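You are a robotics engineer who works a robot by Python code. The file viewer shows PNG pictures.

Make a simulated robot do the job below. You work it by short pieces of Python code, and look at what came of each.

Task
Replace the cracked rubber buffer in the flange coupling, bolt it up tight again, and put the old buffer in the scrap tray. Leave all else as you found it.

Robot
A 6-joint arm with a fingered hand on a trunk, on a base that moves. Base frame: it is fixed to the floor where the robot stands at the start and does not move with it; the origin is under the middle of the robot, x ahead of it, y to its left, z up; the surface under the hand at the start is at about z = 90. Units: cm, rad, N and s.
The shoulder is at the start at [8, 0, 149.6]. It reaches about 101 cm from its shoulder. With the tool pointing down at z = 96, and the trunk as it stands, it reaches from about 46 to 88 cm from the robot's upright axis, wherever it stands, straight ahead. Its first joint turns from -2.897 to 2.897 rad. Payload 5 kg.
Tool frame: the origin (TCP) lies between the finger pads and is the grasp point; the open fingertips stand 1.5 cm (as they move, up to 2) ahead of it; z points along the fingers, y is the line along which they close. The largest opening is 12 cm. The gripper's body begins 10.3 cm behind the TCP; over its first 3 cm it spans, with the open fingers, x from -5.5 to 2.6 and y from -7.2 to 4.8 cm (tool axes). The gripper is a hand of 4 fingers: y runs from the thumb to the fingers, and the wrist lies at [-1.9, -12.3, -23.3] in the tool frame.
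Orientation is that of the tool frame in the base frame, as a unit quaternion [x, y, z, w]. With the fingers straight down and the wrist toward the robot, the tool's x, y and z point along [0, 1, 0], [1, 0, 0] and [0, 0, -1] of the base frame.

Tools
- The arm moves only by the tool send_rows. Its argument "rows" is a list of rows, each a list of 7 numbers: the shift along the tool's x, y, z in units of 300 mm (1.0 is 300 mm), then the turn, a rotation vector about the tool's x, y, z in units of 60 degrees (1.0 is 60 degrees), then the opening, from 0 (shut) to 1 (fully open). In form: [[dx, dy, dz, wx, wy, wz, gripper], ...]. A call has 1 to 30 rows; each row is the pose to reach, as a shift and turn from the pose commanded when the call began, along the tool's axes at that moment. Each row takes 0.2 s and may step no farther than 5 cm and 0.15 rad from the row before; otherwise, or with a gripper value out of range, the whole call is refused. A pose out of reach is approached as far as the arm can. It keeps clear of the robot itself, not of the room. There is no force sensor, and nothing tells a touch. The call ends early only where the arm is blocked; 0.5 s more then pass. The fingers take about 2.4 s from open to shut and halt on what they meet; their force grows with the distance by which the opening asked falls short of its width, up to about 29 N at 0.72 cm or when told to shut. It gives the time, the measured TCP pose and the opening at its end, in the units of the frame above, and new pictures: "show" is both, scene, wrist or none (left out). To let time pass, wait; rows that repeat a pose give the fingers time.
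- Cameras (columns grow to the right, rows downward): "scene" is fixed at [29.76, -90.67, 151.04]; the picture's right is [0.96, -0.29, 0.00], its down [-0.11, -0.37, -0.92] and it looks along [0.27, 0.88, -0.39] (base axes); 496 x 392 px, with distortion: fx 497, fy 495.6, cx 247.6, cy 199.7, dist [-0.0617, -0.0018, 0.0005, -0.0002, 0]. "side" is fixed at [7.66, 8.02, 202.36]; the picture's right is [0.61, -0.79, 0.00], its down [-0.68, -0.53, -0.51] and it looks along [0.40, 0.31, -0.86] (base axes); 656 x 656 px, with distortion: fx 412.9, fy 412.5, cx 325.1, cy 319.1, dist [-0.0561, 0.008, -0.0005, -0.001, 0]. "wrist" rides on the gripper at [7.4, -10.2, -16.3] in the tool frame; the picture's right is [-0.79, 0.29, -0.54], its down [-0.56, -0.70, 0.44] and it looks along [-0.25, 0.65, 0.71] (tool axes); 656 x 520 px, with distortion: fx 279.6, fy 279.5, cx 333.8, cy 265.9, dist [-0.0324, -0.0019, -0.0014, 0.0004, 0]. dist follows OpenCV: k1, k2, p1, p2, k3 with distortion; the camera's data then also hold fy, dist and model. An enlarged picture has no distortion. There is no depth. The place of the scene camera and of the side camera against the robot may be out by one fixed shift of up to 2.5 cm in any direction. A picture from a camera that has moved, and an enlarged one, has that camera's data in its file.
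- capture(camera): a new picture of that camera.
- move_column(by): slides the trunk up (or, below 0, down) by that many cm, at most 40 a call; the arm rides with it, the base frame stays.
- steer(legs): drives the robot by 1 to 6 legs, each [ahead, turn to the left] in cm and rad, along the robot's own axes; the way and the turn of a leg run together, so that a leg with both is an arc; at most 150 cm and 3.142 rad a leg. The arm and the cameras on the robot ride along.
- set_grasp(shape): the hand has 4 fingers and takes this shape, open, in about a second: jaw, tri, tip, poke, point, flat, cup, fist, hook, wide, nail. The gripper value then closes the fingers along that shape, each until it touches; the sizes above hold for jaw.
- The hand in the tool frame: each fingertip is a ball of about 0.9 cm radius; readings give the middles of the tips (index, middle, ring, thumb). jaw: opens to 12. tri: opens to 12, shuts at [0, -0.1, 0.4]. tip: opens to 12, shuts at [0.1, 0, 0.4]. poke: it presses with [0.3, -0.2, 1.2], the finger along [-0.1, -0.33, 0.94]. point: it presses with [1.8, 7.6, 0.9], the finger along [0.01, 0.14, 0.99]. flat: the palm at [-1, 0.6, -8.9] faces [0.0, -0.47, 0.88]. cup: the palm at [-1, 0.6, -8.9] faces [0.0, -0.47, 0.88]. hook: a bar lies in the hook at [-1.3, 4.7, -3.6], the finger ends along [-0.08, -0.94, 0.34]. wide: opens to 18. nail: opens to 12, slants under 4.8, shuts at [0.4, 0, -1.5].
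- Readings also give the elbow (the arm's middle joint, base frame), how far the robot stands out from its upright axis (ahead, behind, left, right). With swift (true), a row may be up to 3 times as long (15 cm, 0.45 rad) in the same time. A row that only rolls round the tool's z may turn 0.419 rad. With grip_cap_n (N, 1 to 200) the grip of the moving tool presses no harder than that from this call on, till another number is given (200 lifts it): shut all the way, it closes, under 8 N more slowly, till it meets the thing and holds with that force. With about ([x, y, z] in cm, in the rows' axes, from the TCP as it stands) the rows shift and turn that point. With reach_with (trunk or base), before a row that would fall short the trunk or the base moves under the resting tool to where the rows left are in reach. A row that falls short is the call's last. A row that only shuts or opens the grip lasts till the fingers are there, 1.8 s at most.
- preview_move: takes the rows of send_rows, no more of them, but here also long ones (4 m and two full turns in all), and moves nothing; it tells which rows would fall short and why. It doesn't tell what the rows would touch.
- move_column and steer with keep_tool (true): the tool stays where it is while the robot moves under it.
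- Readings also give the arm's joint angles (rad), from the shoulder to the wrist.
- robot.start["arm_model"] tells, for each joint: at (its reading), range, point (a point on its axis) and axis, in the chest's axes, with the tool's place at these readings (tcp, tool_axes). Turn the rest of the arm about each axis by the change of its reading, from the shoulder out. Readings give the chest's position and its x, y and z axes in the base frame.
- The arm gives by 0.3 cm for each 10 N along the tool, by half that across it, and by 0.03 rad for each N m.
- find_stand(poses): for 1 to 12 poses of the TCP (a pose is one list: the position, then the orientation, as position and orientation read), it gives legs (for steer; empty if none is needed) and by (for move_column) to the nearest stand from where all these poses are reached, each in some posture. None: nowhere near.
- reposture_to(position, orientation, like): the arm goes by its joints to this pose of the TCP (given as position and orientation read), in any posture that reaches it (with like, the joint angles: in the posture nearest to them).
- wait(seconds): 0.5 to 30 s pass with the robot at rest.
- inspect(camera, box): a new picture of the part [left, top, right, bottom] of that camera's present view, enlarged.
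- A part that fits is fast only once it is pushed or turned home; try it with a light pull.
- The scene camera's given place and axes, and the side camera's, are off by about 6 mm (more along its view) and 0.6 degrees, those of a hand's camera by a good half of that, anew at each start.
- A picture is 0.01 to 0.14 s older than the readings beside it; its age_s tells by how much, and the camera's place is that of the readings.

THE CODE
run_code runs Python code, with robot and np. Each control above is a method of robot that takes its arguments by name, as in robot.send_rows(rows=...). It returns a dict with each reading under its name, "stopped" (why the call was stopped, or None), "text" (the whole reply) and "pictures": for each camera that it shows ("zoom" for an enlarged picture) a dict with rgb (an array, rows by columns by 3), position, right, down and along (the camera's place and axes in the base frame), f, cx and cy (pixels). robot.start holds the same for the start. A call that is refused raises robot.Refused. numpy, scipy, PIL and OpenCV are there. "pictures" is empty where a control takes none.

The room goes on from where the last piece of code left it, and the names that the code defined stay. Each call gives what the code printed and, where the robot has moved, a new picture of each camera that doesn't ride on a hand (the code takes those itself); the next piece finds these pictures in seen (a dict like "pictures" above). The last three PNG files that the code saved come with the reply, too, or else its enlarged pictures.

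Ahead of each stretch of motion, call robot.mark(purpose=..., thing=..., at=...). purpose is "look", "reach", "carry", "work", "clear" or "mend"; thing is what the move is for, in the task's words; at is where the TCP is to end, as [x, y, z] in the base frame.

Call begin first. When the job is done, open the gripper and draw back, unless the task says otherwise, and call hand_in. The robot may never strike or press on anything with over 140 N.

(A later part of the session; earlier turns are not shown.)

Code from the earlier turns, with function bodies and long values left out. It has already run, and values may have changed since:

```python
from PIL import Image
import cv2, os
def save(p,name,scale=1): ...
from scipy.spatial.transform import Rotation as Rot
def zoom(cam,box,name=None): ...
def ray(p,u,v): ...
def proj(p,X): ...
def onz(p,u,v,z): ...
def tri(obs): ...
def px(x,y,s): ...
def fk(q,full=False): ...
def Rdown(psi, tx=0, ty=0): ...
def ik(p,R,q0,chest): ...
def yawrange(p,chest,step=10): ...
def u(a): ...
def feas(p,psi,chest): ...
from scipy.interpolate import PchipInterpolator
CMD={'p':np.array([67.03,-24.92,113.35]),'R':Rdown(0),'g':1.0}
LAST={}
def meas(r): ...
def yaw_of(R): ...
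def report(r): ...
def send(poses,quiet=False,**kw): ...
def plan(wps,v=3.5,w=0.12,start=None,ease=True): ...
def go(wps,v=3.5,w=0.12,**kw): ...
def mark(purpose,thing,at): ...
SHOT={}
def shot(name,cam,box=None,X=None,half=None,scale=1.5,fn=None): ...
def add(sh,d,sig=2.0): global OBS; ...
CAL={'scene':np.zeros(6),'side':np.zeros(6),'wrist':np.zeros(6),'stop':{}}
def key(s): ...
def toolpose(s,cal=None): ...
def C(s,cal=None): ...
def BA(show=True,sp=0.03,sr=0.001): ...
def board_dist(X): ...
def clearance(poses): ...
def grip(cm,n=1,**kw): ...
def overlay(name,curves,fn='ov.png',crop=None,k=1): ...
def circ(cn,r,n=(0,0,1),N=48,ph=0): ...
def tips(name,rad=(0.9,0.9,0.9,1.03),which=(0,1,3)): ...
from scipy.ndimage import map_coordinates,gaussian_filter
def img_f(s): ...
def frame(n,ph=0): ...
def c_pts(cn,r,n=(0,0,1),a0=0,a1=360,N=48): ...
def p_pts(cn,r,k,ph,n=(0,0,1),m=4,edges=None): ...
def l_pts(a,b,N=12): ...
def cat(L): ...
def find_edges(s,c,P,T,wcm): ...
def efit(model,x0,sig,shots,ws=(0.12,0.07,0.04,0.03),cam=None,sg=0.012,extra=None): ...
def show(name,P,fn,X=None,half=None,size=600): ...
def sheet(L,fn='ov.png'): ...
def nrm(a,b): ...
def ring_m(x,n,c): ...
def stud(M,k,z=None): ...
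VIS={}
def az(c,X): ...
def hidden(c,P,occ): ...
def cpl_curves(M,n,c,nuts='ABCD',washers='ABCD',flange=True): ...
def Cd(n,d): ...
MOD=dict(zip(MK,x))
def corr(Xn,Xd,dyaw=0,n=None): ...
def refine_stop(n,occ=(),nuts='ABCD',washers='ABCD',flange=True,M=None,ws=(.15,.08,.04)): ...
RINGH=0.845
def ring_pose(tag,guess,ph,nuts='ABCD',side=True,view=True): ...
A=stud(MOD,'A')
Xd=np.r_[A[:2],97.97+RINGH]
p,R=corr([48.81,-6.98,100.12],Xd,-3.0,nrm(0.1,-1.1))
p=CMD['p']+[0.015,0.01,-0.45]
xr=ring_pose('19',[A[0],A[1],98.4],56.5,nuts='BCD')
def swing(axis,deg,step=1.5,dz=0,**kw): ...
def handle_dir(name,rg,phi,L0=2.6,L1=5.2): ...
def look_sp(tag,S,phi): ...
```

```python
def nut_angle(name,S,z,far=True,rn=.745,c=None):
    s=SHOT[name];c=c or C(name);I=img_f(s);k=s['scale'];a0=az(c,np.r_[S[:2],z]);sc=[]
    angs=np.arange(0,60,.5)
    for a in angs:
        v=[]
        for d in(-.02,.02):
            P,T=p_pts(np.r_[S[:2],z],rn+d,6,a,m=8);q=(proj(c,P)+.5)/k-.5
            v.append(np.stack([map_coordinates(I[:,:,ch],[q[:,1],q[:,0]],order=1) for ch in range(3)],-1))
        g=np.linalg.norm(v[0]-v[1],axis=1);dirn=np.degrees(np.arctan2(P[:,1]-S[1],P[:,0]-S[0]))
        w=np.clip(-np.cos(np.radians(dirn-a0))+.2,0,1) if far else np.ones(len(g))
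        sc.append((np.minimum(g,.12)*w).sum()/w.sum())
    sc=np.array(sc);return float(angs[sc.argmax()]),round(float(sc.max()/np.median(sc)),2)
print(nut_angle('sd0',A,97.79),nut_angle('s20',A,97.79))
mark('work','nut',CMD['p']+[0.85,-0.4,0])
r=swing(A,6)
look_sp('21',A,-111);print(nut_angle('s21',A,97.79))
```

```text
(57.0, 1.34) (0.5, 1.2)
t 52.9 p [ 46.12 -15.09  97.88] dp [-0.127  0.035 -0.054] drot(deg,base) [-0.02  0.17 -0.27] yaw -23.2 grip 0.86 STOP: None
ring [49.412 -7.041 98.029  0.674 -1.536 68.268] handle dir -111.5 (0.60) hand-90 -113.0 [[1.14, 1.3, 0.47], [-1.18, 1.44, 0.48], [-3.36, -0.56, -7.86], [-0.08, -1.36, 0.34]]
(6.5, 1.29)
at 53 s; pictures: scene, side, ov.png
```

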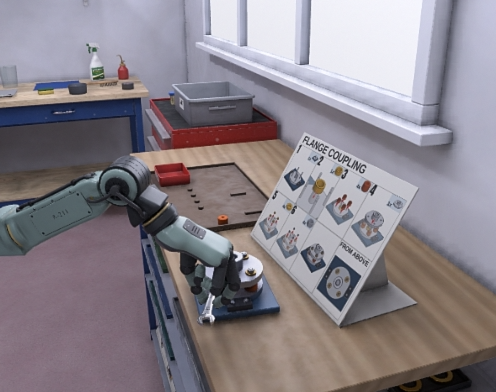

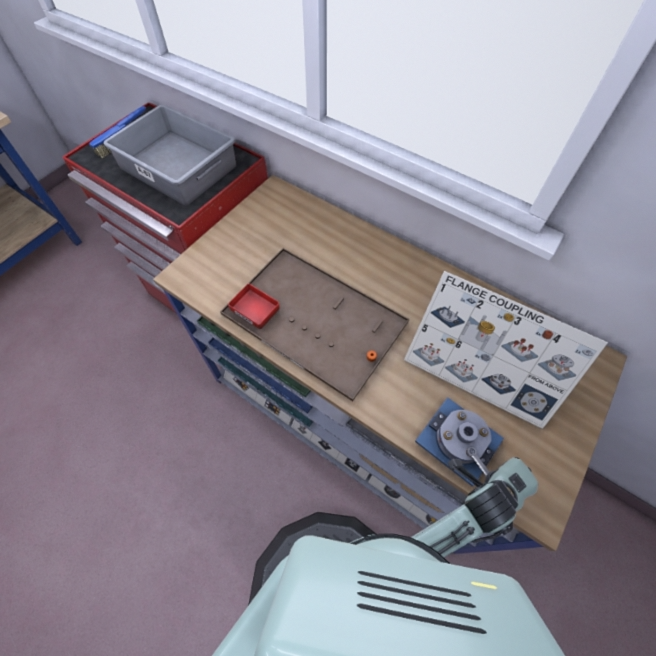

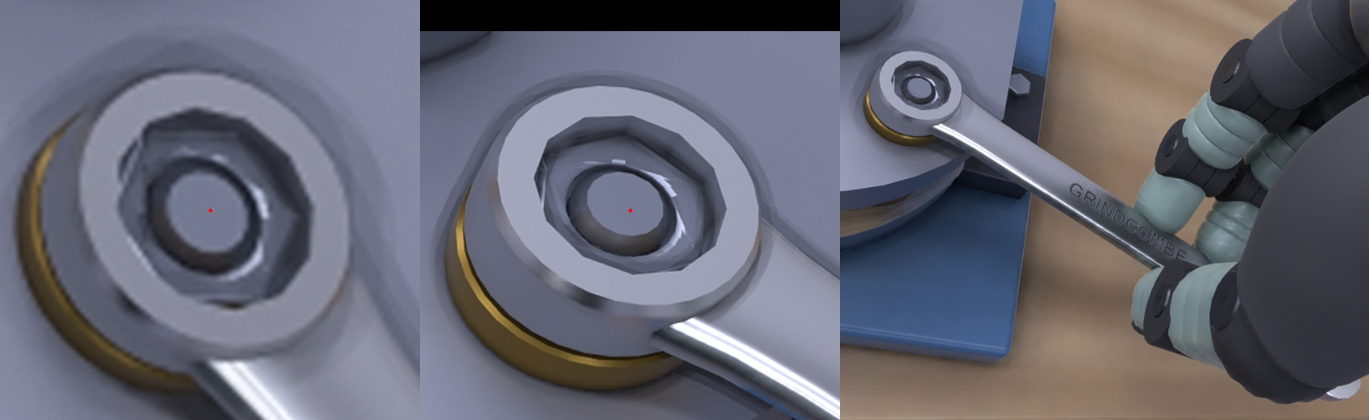

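```python
mark('work','nut',A+9*u(-78))
r=swing(A,15,step=2.5)
look_sp('22',A,-96);print(nut_angle('s22',A,97.79))
r=swing(A,20,step=3)
look_sp('23',A,-76);print(nut_angle('s23',A,97.8))
```

```text
t 54.5 p [ 48.54 -15.72  97.89] dp [ 0.088 -0.061 -0.044] drot(deg,base) [0.01 0.09 0.12] yaw -7.8 grip 0.86 STOP: None
ring [49.416 -7.044 98.029  0.894 -1.596 83.592] handle dir -96.0 (0.58) hand-90 -98.0 [[1.14, 1.3, 0.47], [-1.18, 1.44, 0.48], [-3.36, -0.56, -7.86], [-0.08, -1.36, 0.34]]
(20.5, 1.18)
t 56.3 p [ 51.5  -15.47  97.8 ] dp [ 0.038 -0.015 -0.134] drot(deg,base) [-0.05 -0.02  0.  ] yaw 12.0 grip 0.9 STOP: None
ring [ 49.418  -7.043  98.029   1.249  -1.341 103.148] handle dir -76.0 (0.56) hand-90 -78.0 [[1.12, 1.27, 0.47], [-1.09, 1.47, 0.39], [-3.36, -0.56, -7.86], [-0.08, -1.36, 0.34]]
(45.0, 1.3)
at 56 s; pictures: scene, side, ov.png
```

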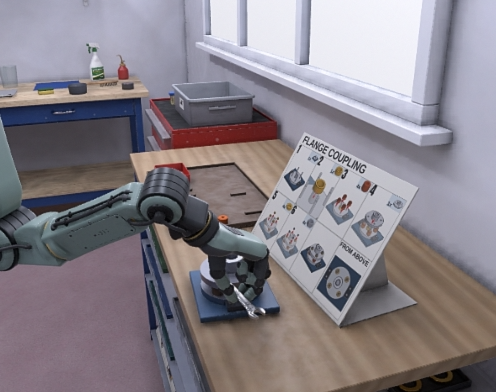

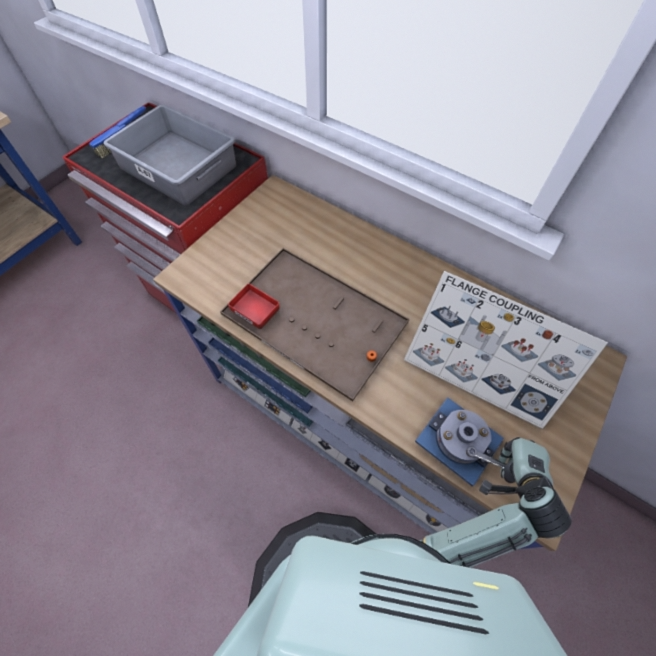

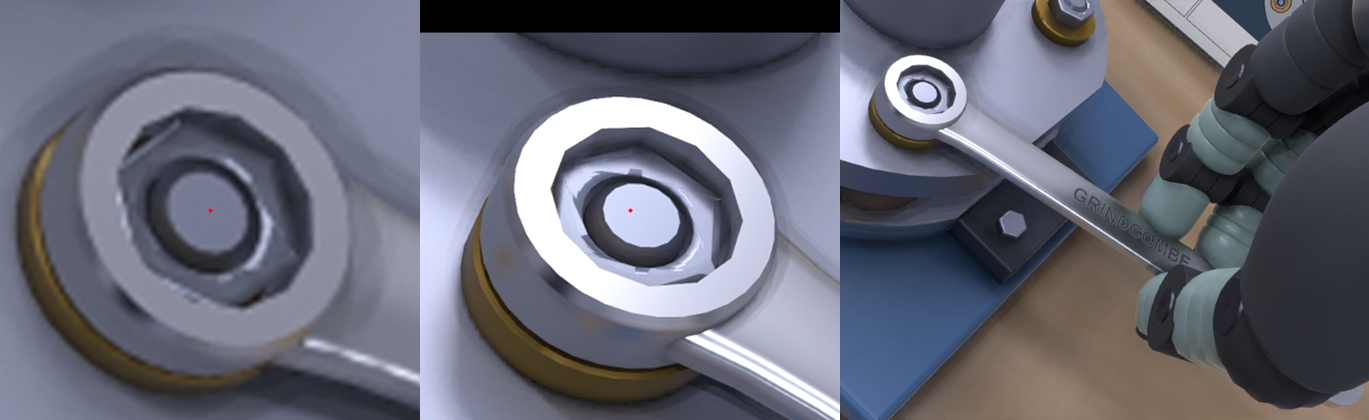

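```python
def common(name,f=1400.,box=(-0.55,-0.15,0.25,0.55)):
    s=SHOT[name];k=f/s['f'];M=np.array([[k,0,-box[0]*f-k*s['cx']],[0,k,-box[1]*f-k*s['cy']]])
    return cv2.warpAffine(s['rgb'],M,(int((box[2]-box[0])*f),int((box[3]-box[1])*f)),flags=cv2.INTER_CUBIC)
def gm(a):
    g=cv2.GaussianBlur(np.sqrt(a.astype(np.float32)/255),(0,0),1.5);gx=cv2.Sobel(g,-1,1,0);gy=cv2.Sobel(g,-1,0,1);return np.minimum(np.sqrt((gx**2+gy**2).sum(2)),.25)
def track(ref,name,box,m=25):
    a,b=gm(common(ref)),gm(common(name));x0,y0,x1,y1=box
    r=cv2.matchTemplate(b[y0-m:y1+m,x0-m:x1+m],a[y0:y1,x0:x1],cv2.TM_CCOEFF_NORMED);j,i=np.unravel_index(r.argmax(),r.shape)
    def sp(l,c,r_): return 0.5*(l-r_)/(l-2*c+r_)
    if 0<i<2*m and 0<j<2*m: return np.array([i-m+sp(*r[j,i-1:i+2]),j-m+sp(*r[j-1:j+2,i])]).round(1),round(float(r.max()),2)
    return np.array([i-m,j-m]),-1
Image.fromarray(common('h20')).save('a.png')
```

```text
at 56 s; pictures: a.png
```

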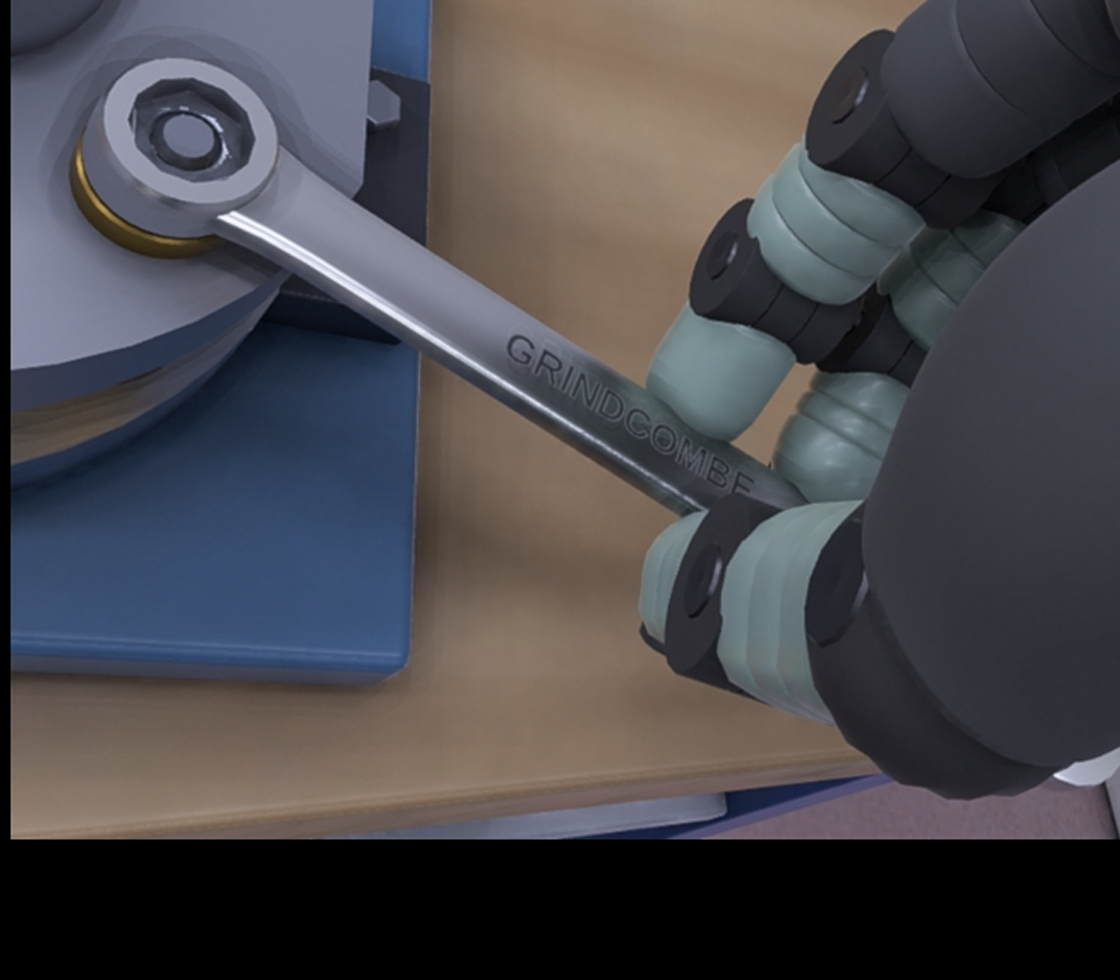

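```python
BX={'thumb':(635,500,790,700),'index':(640,200,800,440),'text':(500,330,640,430),'ring':(100,55,280,205)}
def loads(n,ref='h20'): print(n,{k:tuple(track(ref,n,b)[0].tolist()) for k,b in BX.items()})
for n in('w16','w19','h21','h22','h23'): loads(n)
```

```text
w16 {'thumb': (0.9, 0.2), 'index': (5.0, -0.0), 'text': (2.4, -1.6), 'ring': (8.3, -5.9)}
w19 {'thumb': (-17.8, -11.9), 'index': (-5.1, -5.0), 'text': (3.0, 1.7), 'ring': (3.1, 3.1)}
h21 {'thumb': (0.1, 0.1), 'index': (0.0, -0.2), 'text': (2.4, -0.2), 'ring': (4.6, -2.4)}
h22 {'thumb': (1.3, 0.7), 'index': (0.2, -0.2), 'text': (3.2, -0.0), 'ring': (5.8, -3.1)}
h23 {'thumb': (2.9, 1.3), 'index': (3.9, 1.0), 'text': (6.2, 0.4), 'ring': (10.4, -4.1)}
at 56 s; pictures: none, as the robot has not moved
```

```python
def to_nut(k,phi,via_out=1.0,zh=97.98,lift=1.35,over=False):
    """lift the ring off where it is and bring it just above nut k, handle along phi"""
    global RT,RR
    S=stud(MOD,k);cur=CMD['p']+CMD['R']@RT;o=np.array([MOD['cx'],MOD['cy'],0])
    Rn=Rot.from_euler('z',phi,degrees=True).as_matrix()@RR
    Rm=Rot.from_rotvec(Rot.from_matrix(Rn@CMD['R'].T).as_rotvec()/2).as_matrix()@CMD['R']
    ztop=100.7 if over else cur[2]+lift+.3
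    mid=(cur+S)/2;d=(mid-o)[:2];mid[:2]+=0 if over else via_out*d/np.linalg.norm(d);mid[2]=ztop
    up=np.r_[cur[:2],ztop-.3];end=np.r_[S[:2],zh+RINGH]
    mark('clear','spanner',up-CMD['R']@RT)
    send(plan([(up-CMD['R']@RT,None,None)],v=.6),quiet=True)
    n=14;L=[];R0_=CMD['R'];rv=Rot.from_matrix(Rn@R0_.T).as_rotvec();n=max(8,int(np.linalg.norm(rv)/.085)+2)
    f=PchipInterpolator([0,.45,.9,1],[up,mid,np.r_[S[:2],ztop-(.3 if over else .5)],end]) 
    for s in np.linspace(0,1,n+3)[1:]:
        e=s*s*(3-2*s)*.6+.4*s;Ri=Rot.from_rotvec(rv*min(1,e/.9)).as_matrix()@R0_;L.append((f(e)-Ri@RT,Ri,0))
    clearance(L[::3]);mark('work','nut',L[-1][0])
    return send(L)
# ring top and handle direction relative to the commanded tool pose, from the unloaded stop 19
c19=SHOT['w19']['cmd'];RT=c19['R'].T@(np.array([49.40,-7.05,98.29])-c19['p']);RR=Rot.from_euler('z',122.5,degrees=True).as_matrix()@c19['R'];print(RT)
mark('work','nut',A+9*u(-52))
r=swing(A,24,step=3.5)
look_sp('24',A,-52);print(nut_angle('s24',A,97.81))
r=to_nut('B',-123.4)
B=stud(MOD,'B');xr=ring_pose('25',np.r_[B[:2],97.98+RINGH],56.6,nuts='CD');print('off',xr[:3]-B)
```

```text
[ 8.67  -0.24  -0.251]
t 58.1 p [ 54.74 -14.04  97.88] dp [ 0.027 -0.162 -0.054] drot(deg,base) [-0.11  0.11 -0.02] yaw 36.0 grip 0.91 STOP: None
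ring [ 49.423  -7.044  98.03    1.485  -1.448 127.58 ] handle dir -53.4 (0.66) hand-90 -54.0 [[1.12, 1.27, 0.47], [-1.09, 1.47, 0.39], [-3.36, -0.56, -7.86], [0.01, -1.42, 0.31]]
(7.0, 1.34)
clear wrist/hand/cam [32.996  8.14  26.507] ik err 0.0 q end [ 0.252 -0.077  0.     2.152 -0.25  -1.427  0.322]
t 63.0 p [ 51.13 -14.66  98.68] dp [-0.005 -0.064 -0.039] drot(deg,base) [ 0.19 -0.32  0.15] yaw -35.7 grip 0.01 STOP: None
stop [-0.002 -0.056  0.188 -0.013 -0.003  0.003] 
ring(w) [56.214 -7.491 98.349  2.237 -0.156 54.19 ] 
ring    [56.188 -7.469 98.391  3.18   5.073 53.13 ]
off [ 0.171 -0.045  0.442]
at 63 s; pictures: scene, side, ov.png
```

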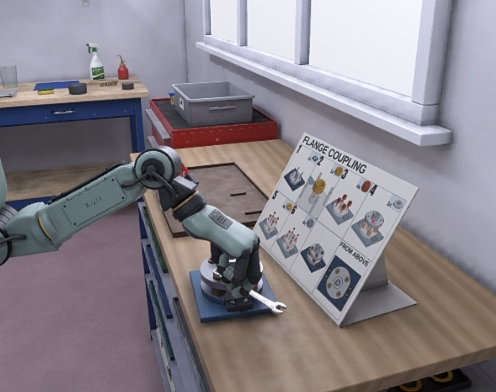

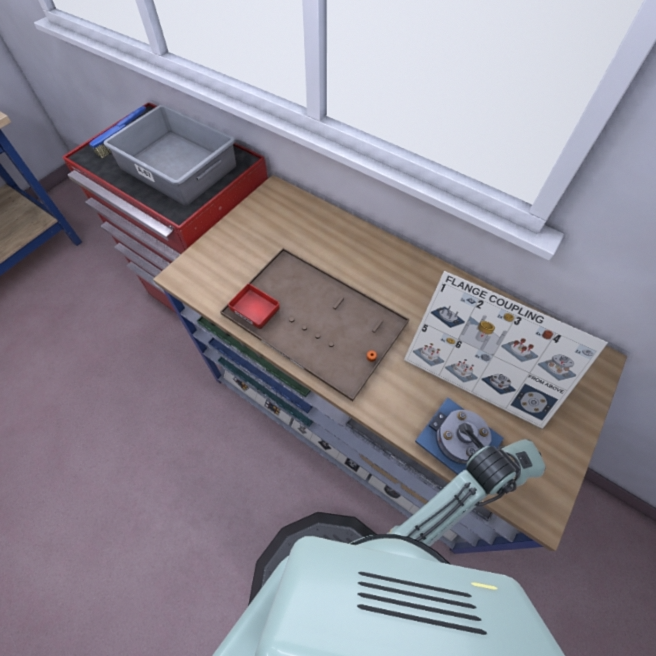

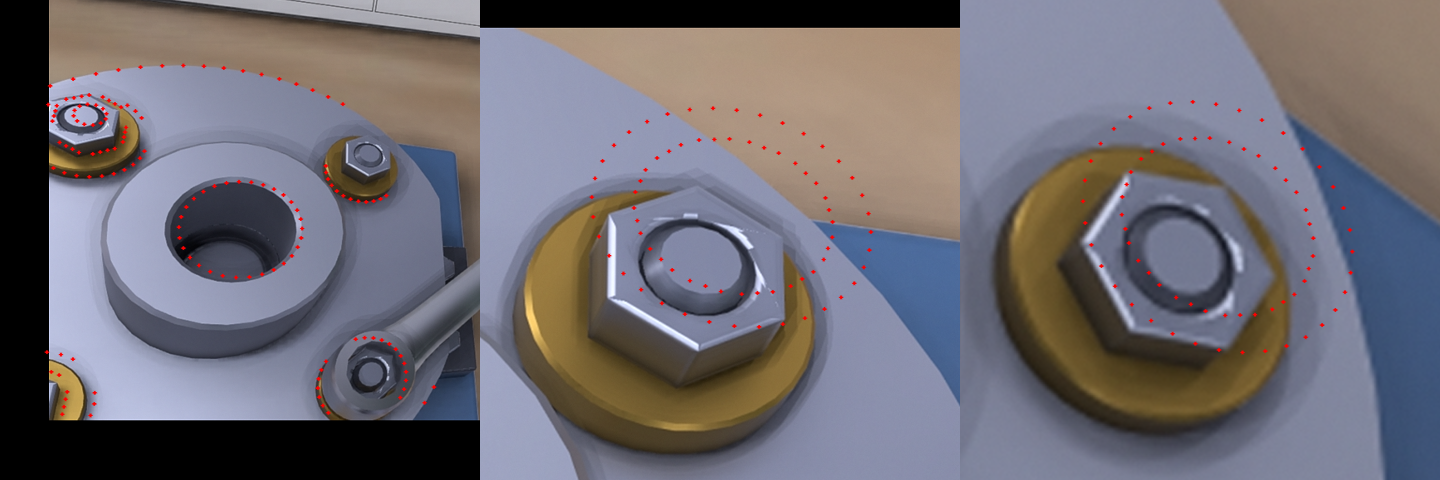

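```python
shot('w26','wrist',scale=1.5)
shot('sc26','scene',X=[55,-12,97.5],half=11,scale=2)
shot('sd26','side',X=[54,-11,97.5],half=11)
print(LAST['r']['fingertips'])
```

```text
[[1.07, 0.49, 0.45], [-1.22, 0.48, 0.32], [-3.36, -0.56, -7.86], [-0.01, -0.37, 0.23]]
at 63 s; pictures: w26.png, sc26.png, sd26.png
```

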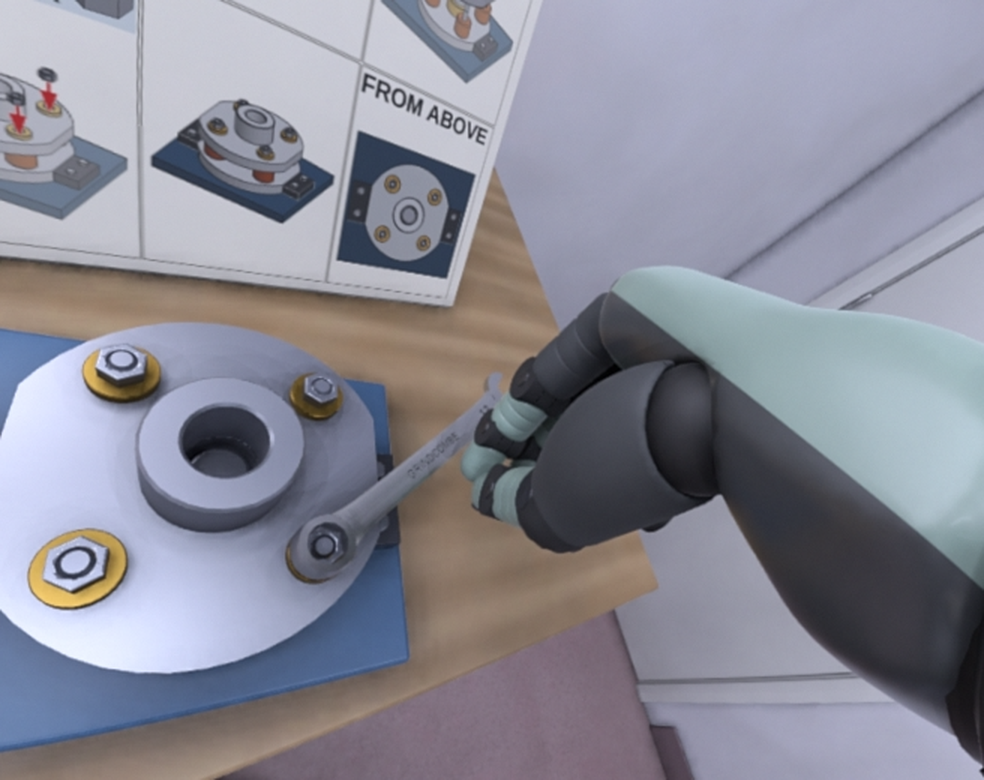

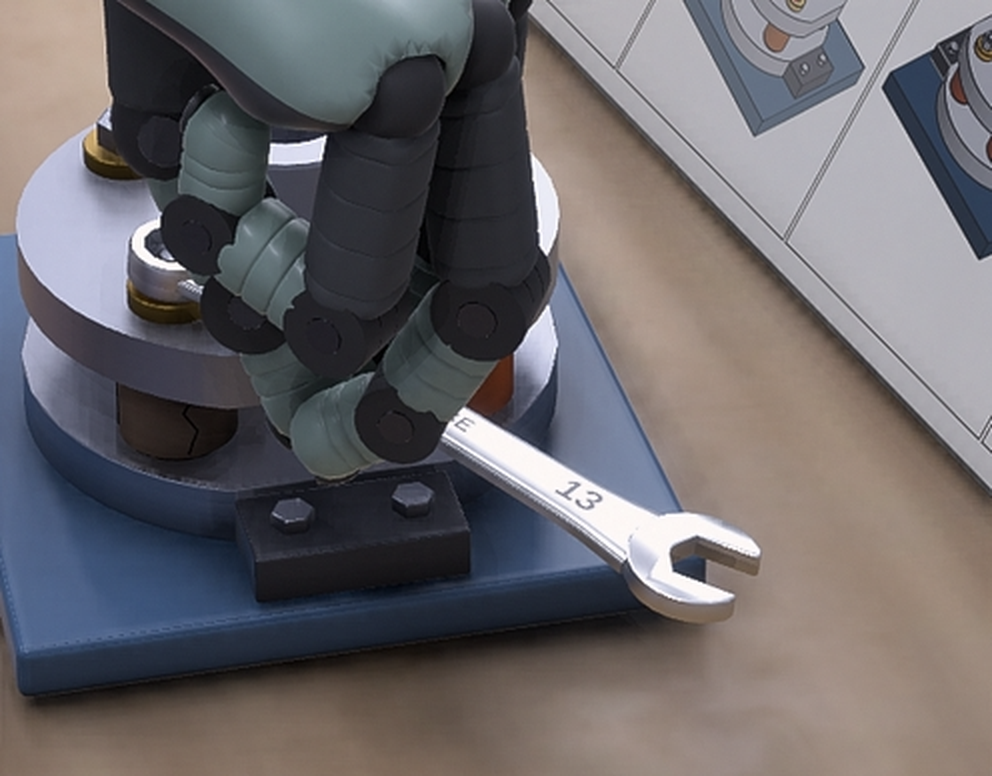

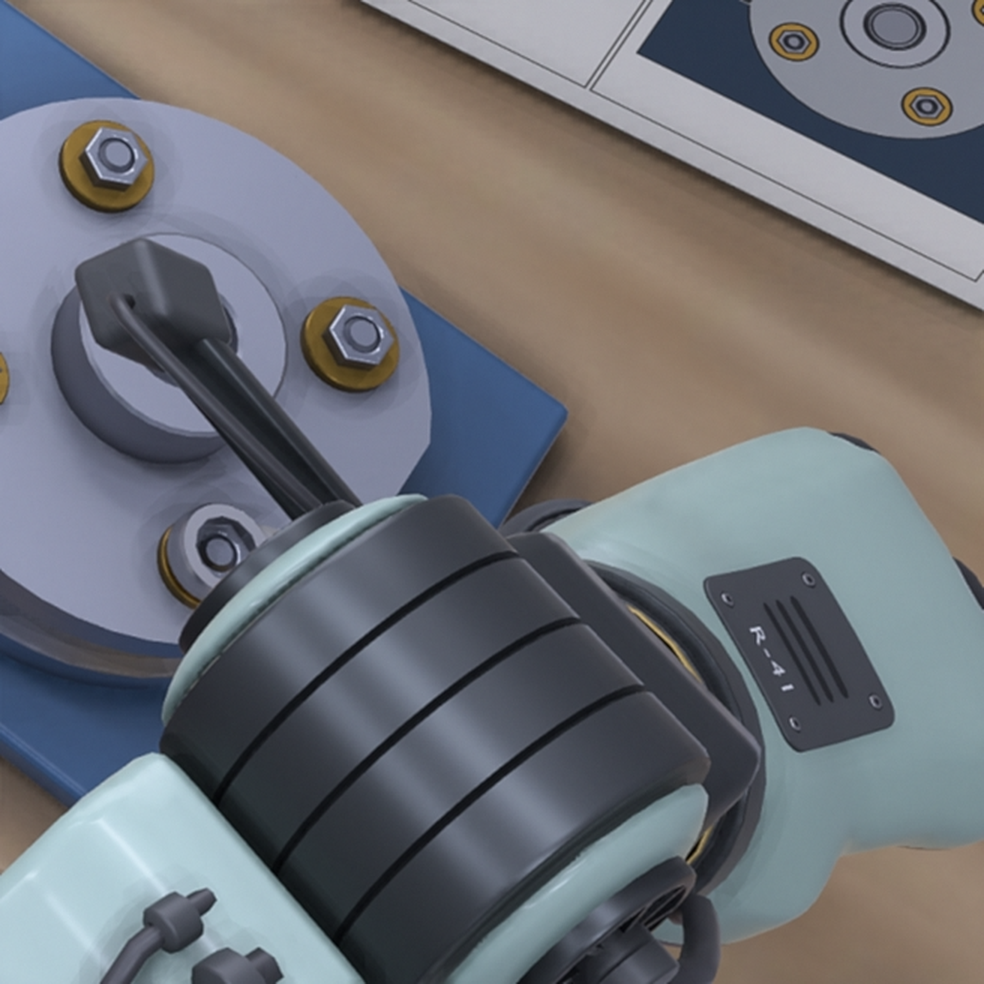

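```python
CAL['stop'].pop(key(SHOT['w25']),None)
shot('w27','wrist',X=[53,-7,97.5],half=9,fn='a')
occ=[(A,1.25,97.1,98.05)]+[(A+d*u(-52),.9,97.3,97.9) for d in np.arange(1,14,.8)]
print(refine_stop('w27',occ,nuts='BCD',ws=(.25,.15,.08,.04)))
shot('r27','wrist',X=A,half=2.2,fn='t')
x,_=efit(ring_m,[A[0],A[1],98.03,0,0,128,.746,1.023],[.2,.2,.2,5,5,8,.0005,.0005],['r27'],ws=(.15,.08,.04));print(x)
print(handle_dir('w27',x[:3],-52,2.6,8))
sheet([show('w27',cpl_curves(MOD,'w27',C('w27'),'BCD')[0],None,size=600),show('r27',ring_m(x,0,0)[0],None,X=x[:3]-[0,0,.4],half=1.9,size=600)])
shot('sc27','scene',X=A,half=2.5,scale=1.2,fn='b');os.remove('t.png')
```

```text
[ 0.045 -0.2   -0.082  0.002 -0.005 -0.001]
[ 49.407  -7.085  98.103  -2.597  -0.537 114.639   0.746   1.023]
[-53.573   0.491]
at 63 s; pictures: a.png, ov.png, b.png
```

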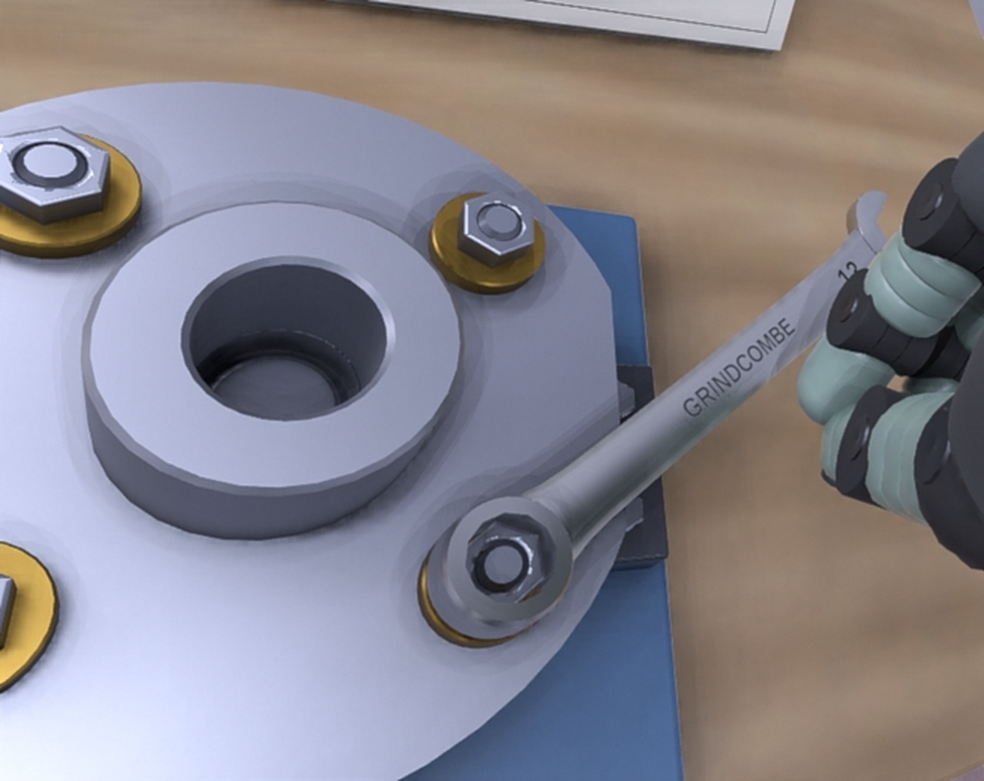

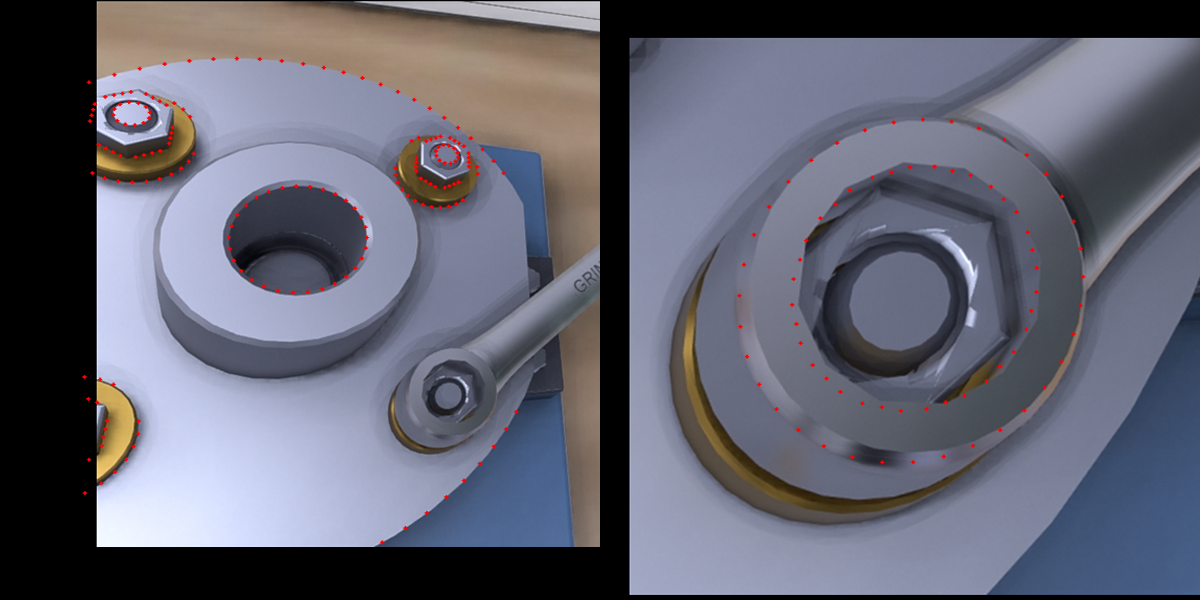

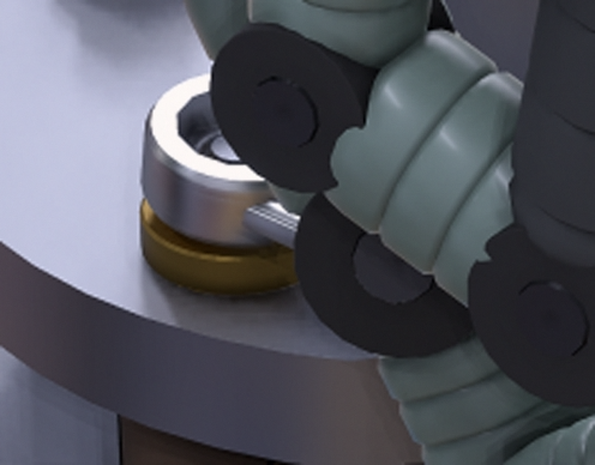

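```python
E,e=tri([(C('w27'),786,327),(C('sc26'),464,424)]);print(E,e,np.linalg.norm((E-A)[:2]),np.degrees(np.arctan2(*(E-A)[1::-1])))
G=onz(C('w27'),694,405,97.7);print(G,np.linalg.norm((G-A)[:2]),np.degrees(np.arctan2(*(G-A)[1::-1])))
s=C('sc26')
for a in[(580,495),(645,528)]:
    o,d=ray(s,*a);n_=u(-53+90);t=((A-o)@n_)/(d@n_);X=o+t*d;print(X,np.linalg.norm((X-A)[:2]))
for n in('h20','h23','h24'):
    p,R=meas(SHOT[n]['r']);print(n,[(p+R@np.array(SHOT[n]['r']['fingertips'][i]))[2].round(2) for i in(0,1,3)])
loads('h24')
```

```text
[ 54.186 -14.196  96.936] [0.0, 0.0] 8.637535332583104 -56.16799649834799
[ 52.049 -11.028  97.7  ] 4.8160331925091935 -56.31302010214952
[ 56.237 -16.124  95.937] 11.398629932458812
[ 57.263 -17.485  95.779] 13.103299014535205
h20 [np.float64(97.45), np.float64(97.49), np.float64(97.48)]
h23 [np.float64(97.37), np.float64(97.5), np.float64(97.4)]
h24 [np.float64(97.45), np.float64(97.57), np.float64(97.51)]
h24 {'thumb': (4.4, 2.1), 'index': (4.3, 1.0), 'text': (8.2, 1.7), 'ring': (12.1, -2.1)}
at 63 s; pictures: none, as the robot has not moved
```

```python
phi=-56.2;dr=5.6
hd=u(phi)*np.cos(np.radians(dr))+[0,0,-np.sin(np.radians(dr))]
pt=np.array([54.186,-14.196,96.936-0.2])+(8.3-8.64)*hd
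R=Rot.from_rotvec(u(phi+90)*np.radians(dr)).as_matrix()@Rdown(phi+90,tx=-1.5);print(R[:,0],hd)
tcp=pt-R@np.array([0,-0.07,0.43])+[0,0,0.05]
mark('mend','spanner',tcp)
r=go([([52.3,-14.4,99.6],0,1.8),(tcp+[0,0,2.0],R,2.3),(tcp,R,2.3)],v=[1,1,.6],w=.11);print(r['fingertips'])
shot('w28','wrist',X=A+5*u(phi),half=7.5,fn='a');shot('sc28','scene',X=pt,half=6,scale=2,fn='t');os.remove('t.png')
overlay('sc28',tips('sc28')+[np.array([pt-6*hd,pt+5*hd]),pt[None]],'b.png')
```

```text
[-0.554  0.827  0.098] [ 0.554 -0.827 -0.098]
t 66.6 p [ 54.16 -14.1   97.15] dp [ 0.09  -0.183 -0.099] drot(deg,base) [0.1  0.08 0.02] yaw 33.7 grip 2.27 STOP: None
[[1.13, 1.99, 0.41], [-1.1, 2.04, 0.5], [-3.36, -0.83, -6.63], [-0.08, -2.22, 0.23]]
at 67 s; pictures: scene, side, a.png, b.png
```

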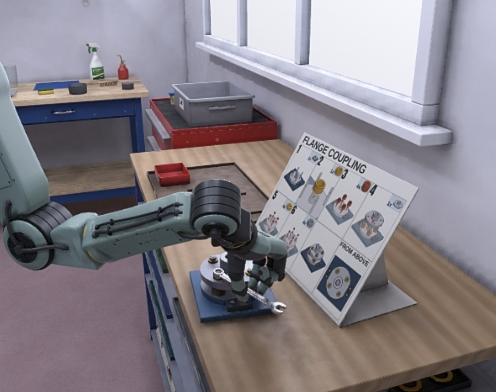

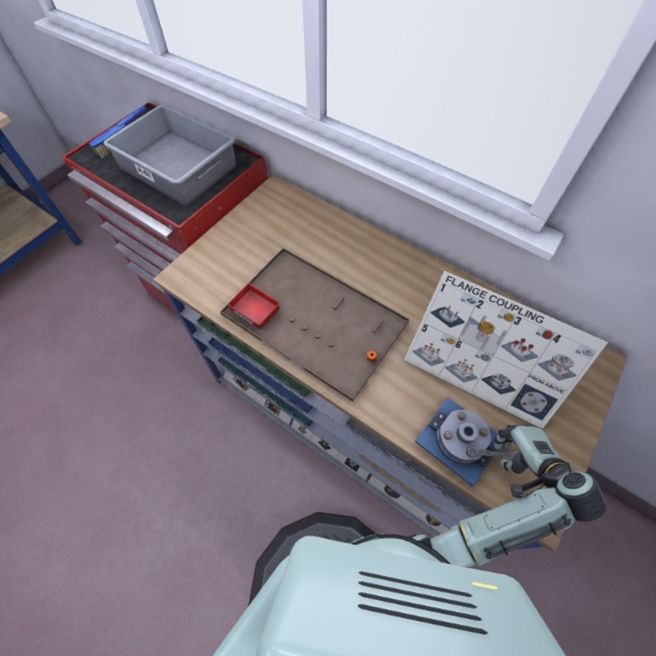

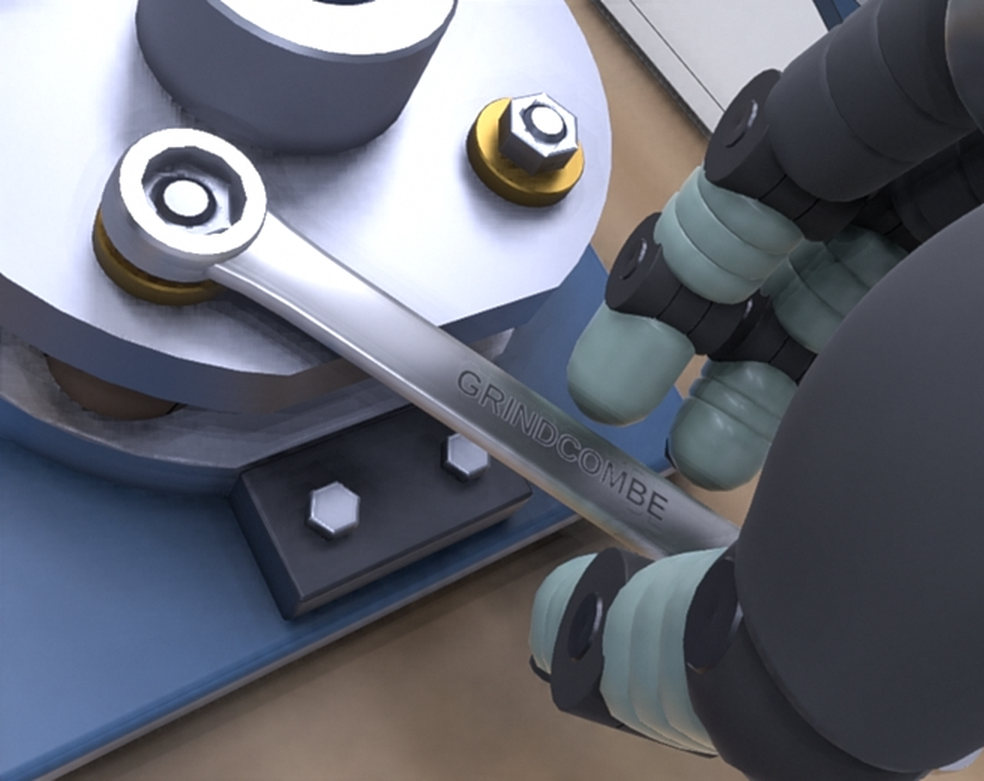

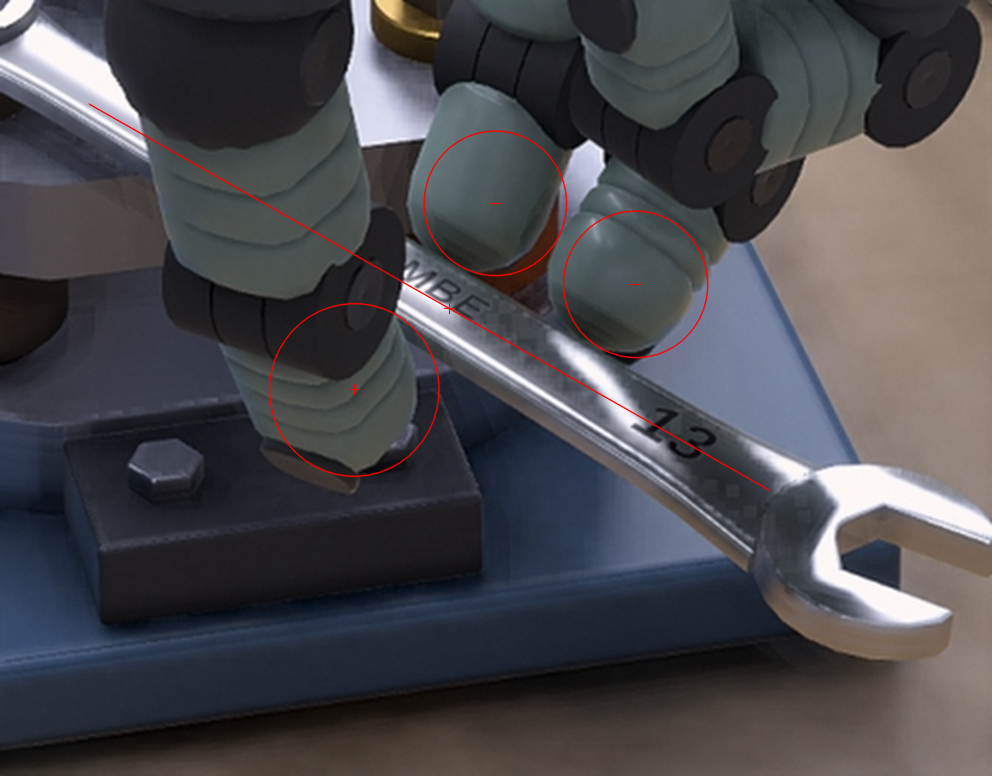

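```python
occ=[(A,1.25,97.1,98.2)]+[(A+d*u(-56),.9,96.8,97.9) for d in np.arange(1,14,.8)]
print(refine_stop('w28',occ,nuts='B',ws=(.25,.15,.08,.04)))
c,s=C('w28'),C('sc28')
print('E',*tri([(c,658,507),(s,468,305)]));print('index',*tri([(c,614,378),(s,484,200)]));print('middle',*tri([(c,717,447),(s,621,281)]))
p,R=toolpose(SHOT['w28']);print([(p+R@np.array(r['fingertips'][i])).round(2) for i in(0,1,3)])
print('E in tool',R.T@(tri([(c,658,507),(s,468,305)])[0]-p))
```

```text
[-0.043  0.022 -0.046  0.002  0.002  0.002]
E [ 54.161 -14.242  97.012] [0.02, 0.02]
index [ 55.013 -11.962  96.896] [0.06, 0.06]
middle [ 56.238 -13.855  96.672] [0.03, 0.03]
[array([ 55.13, -12.  ,  96.86]), array([ 56.4 , -13.8 ,  96.54]), array([ 52.31, -15.35,  96.81])]
E in tool [-0.169 -0.057  0.074]
at 67 s; pictures: none, as the robot has not moved
```

```python
mark('mend','spanner',CMD['p']+[0,0,.8])
r=grip(0,grip_cap_n=6)
r=grip(0,grip_cap_n=13)
shot('h29','wrist',X=A+5.5*u(phi),half=7.5,fn='t')
piv=np.r_[A[:2],97.68];p0,R0_=CMD['p'].copy(),CMD['R'].copy();L=[]
for f in(.25,.5,.75,1):
    Rp=Rot.from_rotvec(-u(phi+90)*np.radians(5.2*f)).as_matrix();L.append((piv+Rp@(p0-piv),Rp@R0_,0))
r=send(L)
look_sp('30',A,-56)
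BX={'thumb':(635,500,790,700),'index':(640,200,800,440),'text':(540,340,680,440),'ring':(140,70,330,230)}
loads('h30','h29');Image.fromarray(common('h30')).save('a.png')
shot('sc30','scene',X=A+7*u(phi),half=8,scale=2,fn='b')
```

```text
t 67.7 p [ 54.18 -14.1   97.19] dp [ 0.11  -0.183 -0.059] drot(deg,base) [ 0.2   0.04 -0.14] yaw 33.5 grip 0.88 STOP: None
  tips [1.09, 1.44, 0.61] [-0.03, -1.63, 0.35]
t 68.4 p [ 54.16 -14.09  97.17] dp [ 0.09  -0.173 -0.079] drot(deg,base) [ 0.2   0.04 -0.14] yaw 33.5 grip 0.88 STOP: None
  tips [1.13, 1.32, 0.4] [-0.02, -1.34, 0.36]
t 69.6 p [ 54.09 -13.91  97.94] dp [ 0.017  0.011 -0.067] drot(deg,base) [ 0.19 -0.09 -0.15] yaw 33.6 grip 0.87 STOP: None
ring [ 49.334  -7.031  98.03  -12.129   1.86  120.085] handle dir -55.8 (0.67) hand-90 -56.2 [[1.13, 1.32, 0.4], [-1.06, 1.32, 0.53], [-3.28, -0.51, -7.78], [-0.02, -1.34, 0.36]]
h30 {'thumb': (1.1, 0.1), 'index': (0.2, -0.1), 'text': (1.9, 0.5), 'ring': (3.6, -1.6)}
at 70 s; pictures: scene, side, ov.png, a.png, b.png
```

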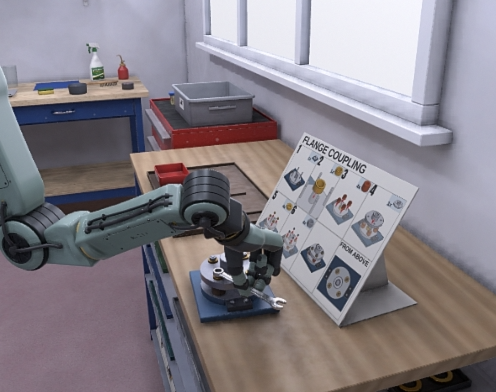

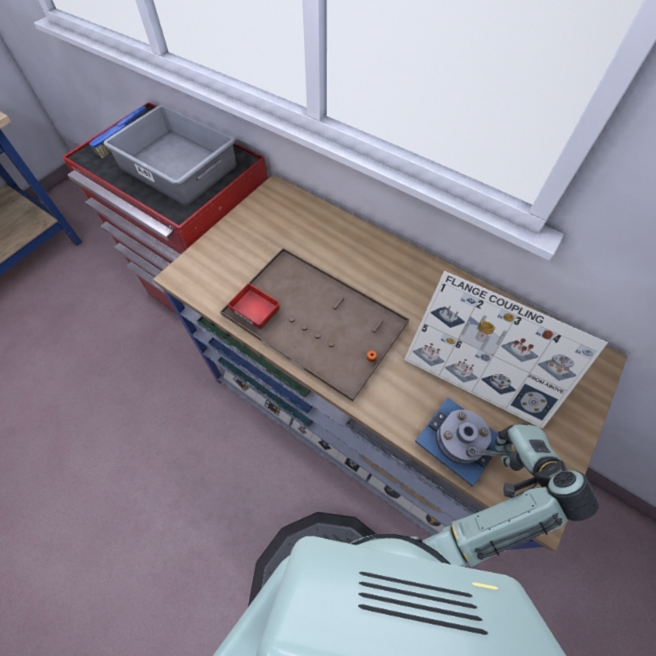

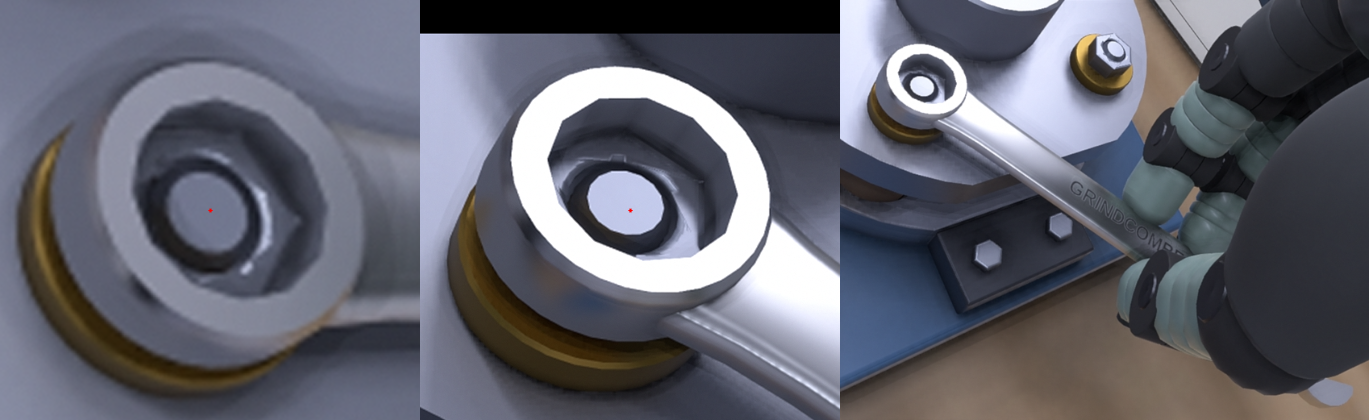

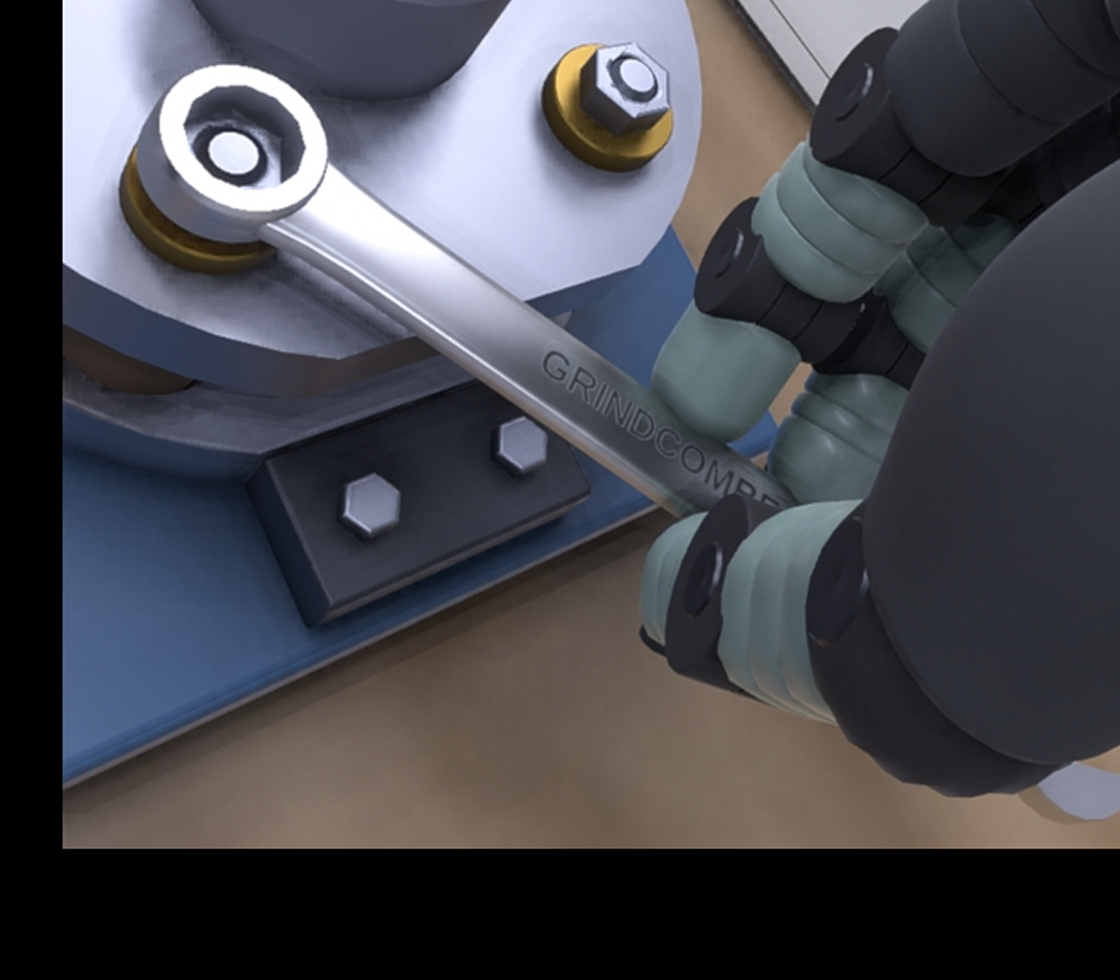

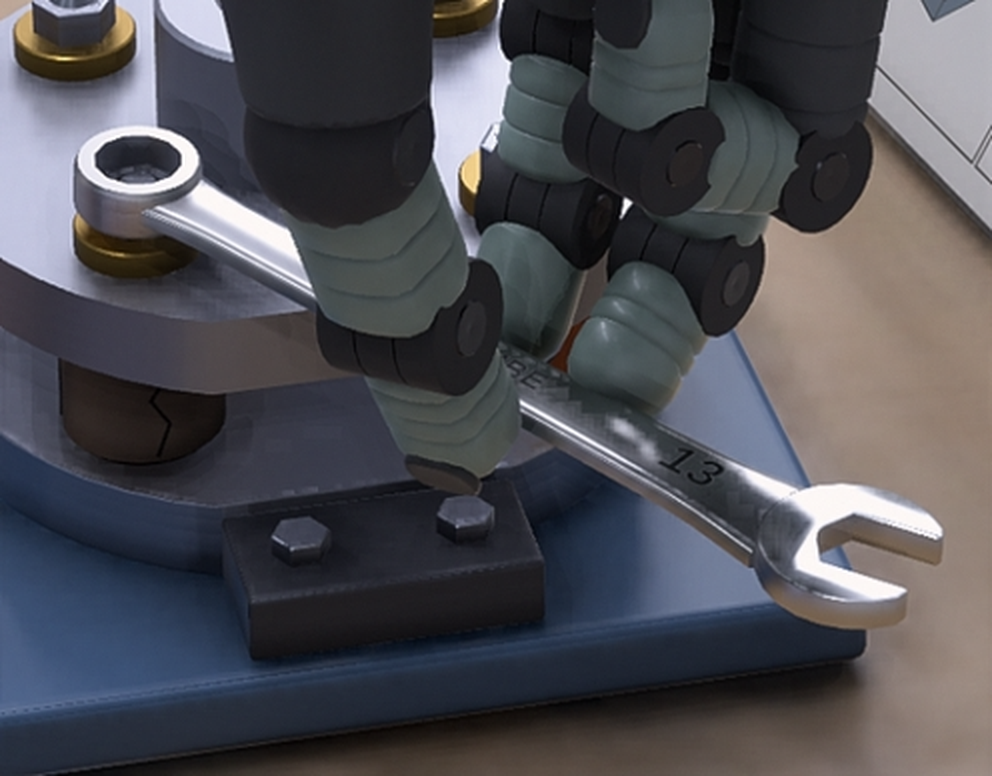

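```python
print(refine_stop('h30',[(A,1.25,97.1,98.4)]+[(A+d*u(-56),.9,97.3,98.2) for d in np.arange(1,14,.8)],nuts='B',ws=(.25,.15,.08,.04)))
g,e=tri([(C('sc30'),138,159),(C('s30'),*proj(C('s30'),[A[0],A[1],98.28])[0])]);print(g,e)
x,sd_=efit(ring_m,[*g,0,0,124,.746,1.023],[.2,.2,.2,5,5,8,.0005,.0005],['r30','s30','sc30'],ws=(.15,.08,.04,.03));print(x,sd_)
s=C('sc30')
for a in[(530,381),(692,466)]:
    o,d=ray(s,*a);n_=u(-55.8+90);t=((x[:3]-o)@n_)/(d@n_);X=o+t*d;L_=np.linalg.norm((X-x[:3])[:2]);print(X,L_,'pitch',np.degrees((x[2]-.23-X[2])/L_))
sheet([show(n,ring_m(x,0,0)[0],None,X=x[:3]-[0,0,.4],half=1.9,size=400) for n in['r30','s30','sc30']])
```

```text
[-0.103 -0.133 -0.016  0.003  0.008 -0.006]
[49.377 -7.003 98.358] [0.03, 0.03]
[ 49.397  -7.042  98.392   2.002  -2.894 123.894   0.746   1.023] [0.002 0.002 0.003 0.199 0.176 0.981 0.    0.   ]
[ 54.152 -14.04   97.483] 8.46054556865173 pitch 4.603540767937237
[ 55.99  -16.744  97.255] 11.729851665067486 pitch 4.433030618718296
at 70 s; pictures: ov.png
```

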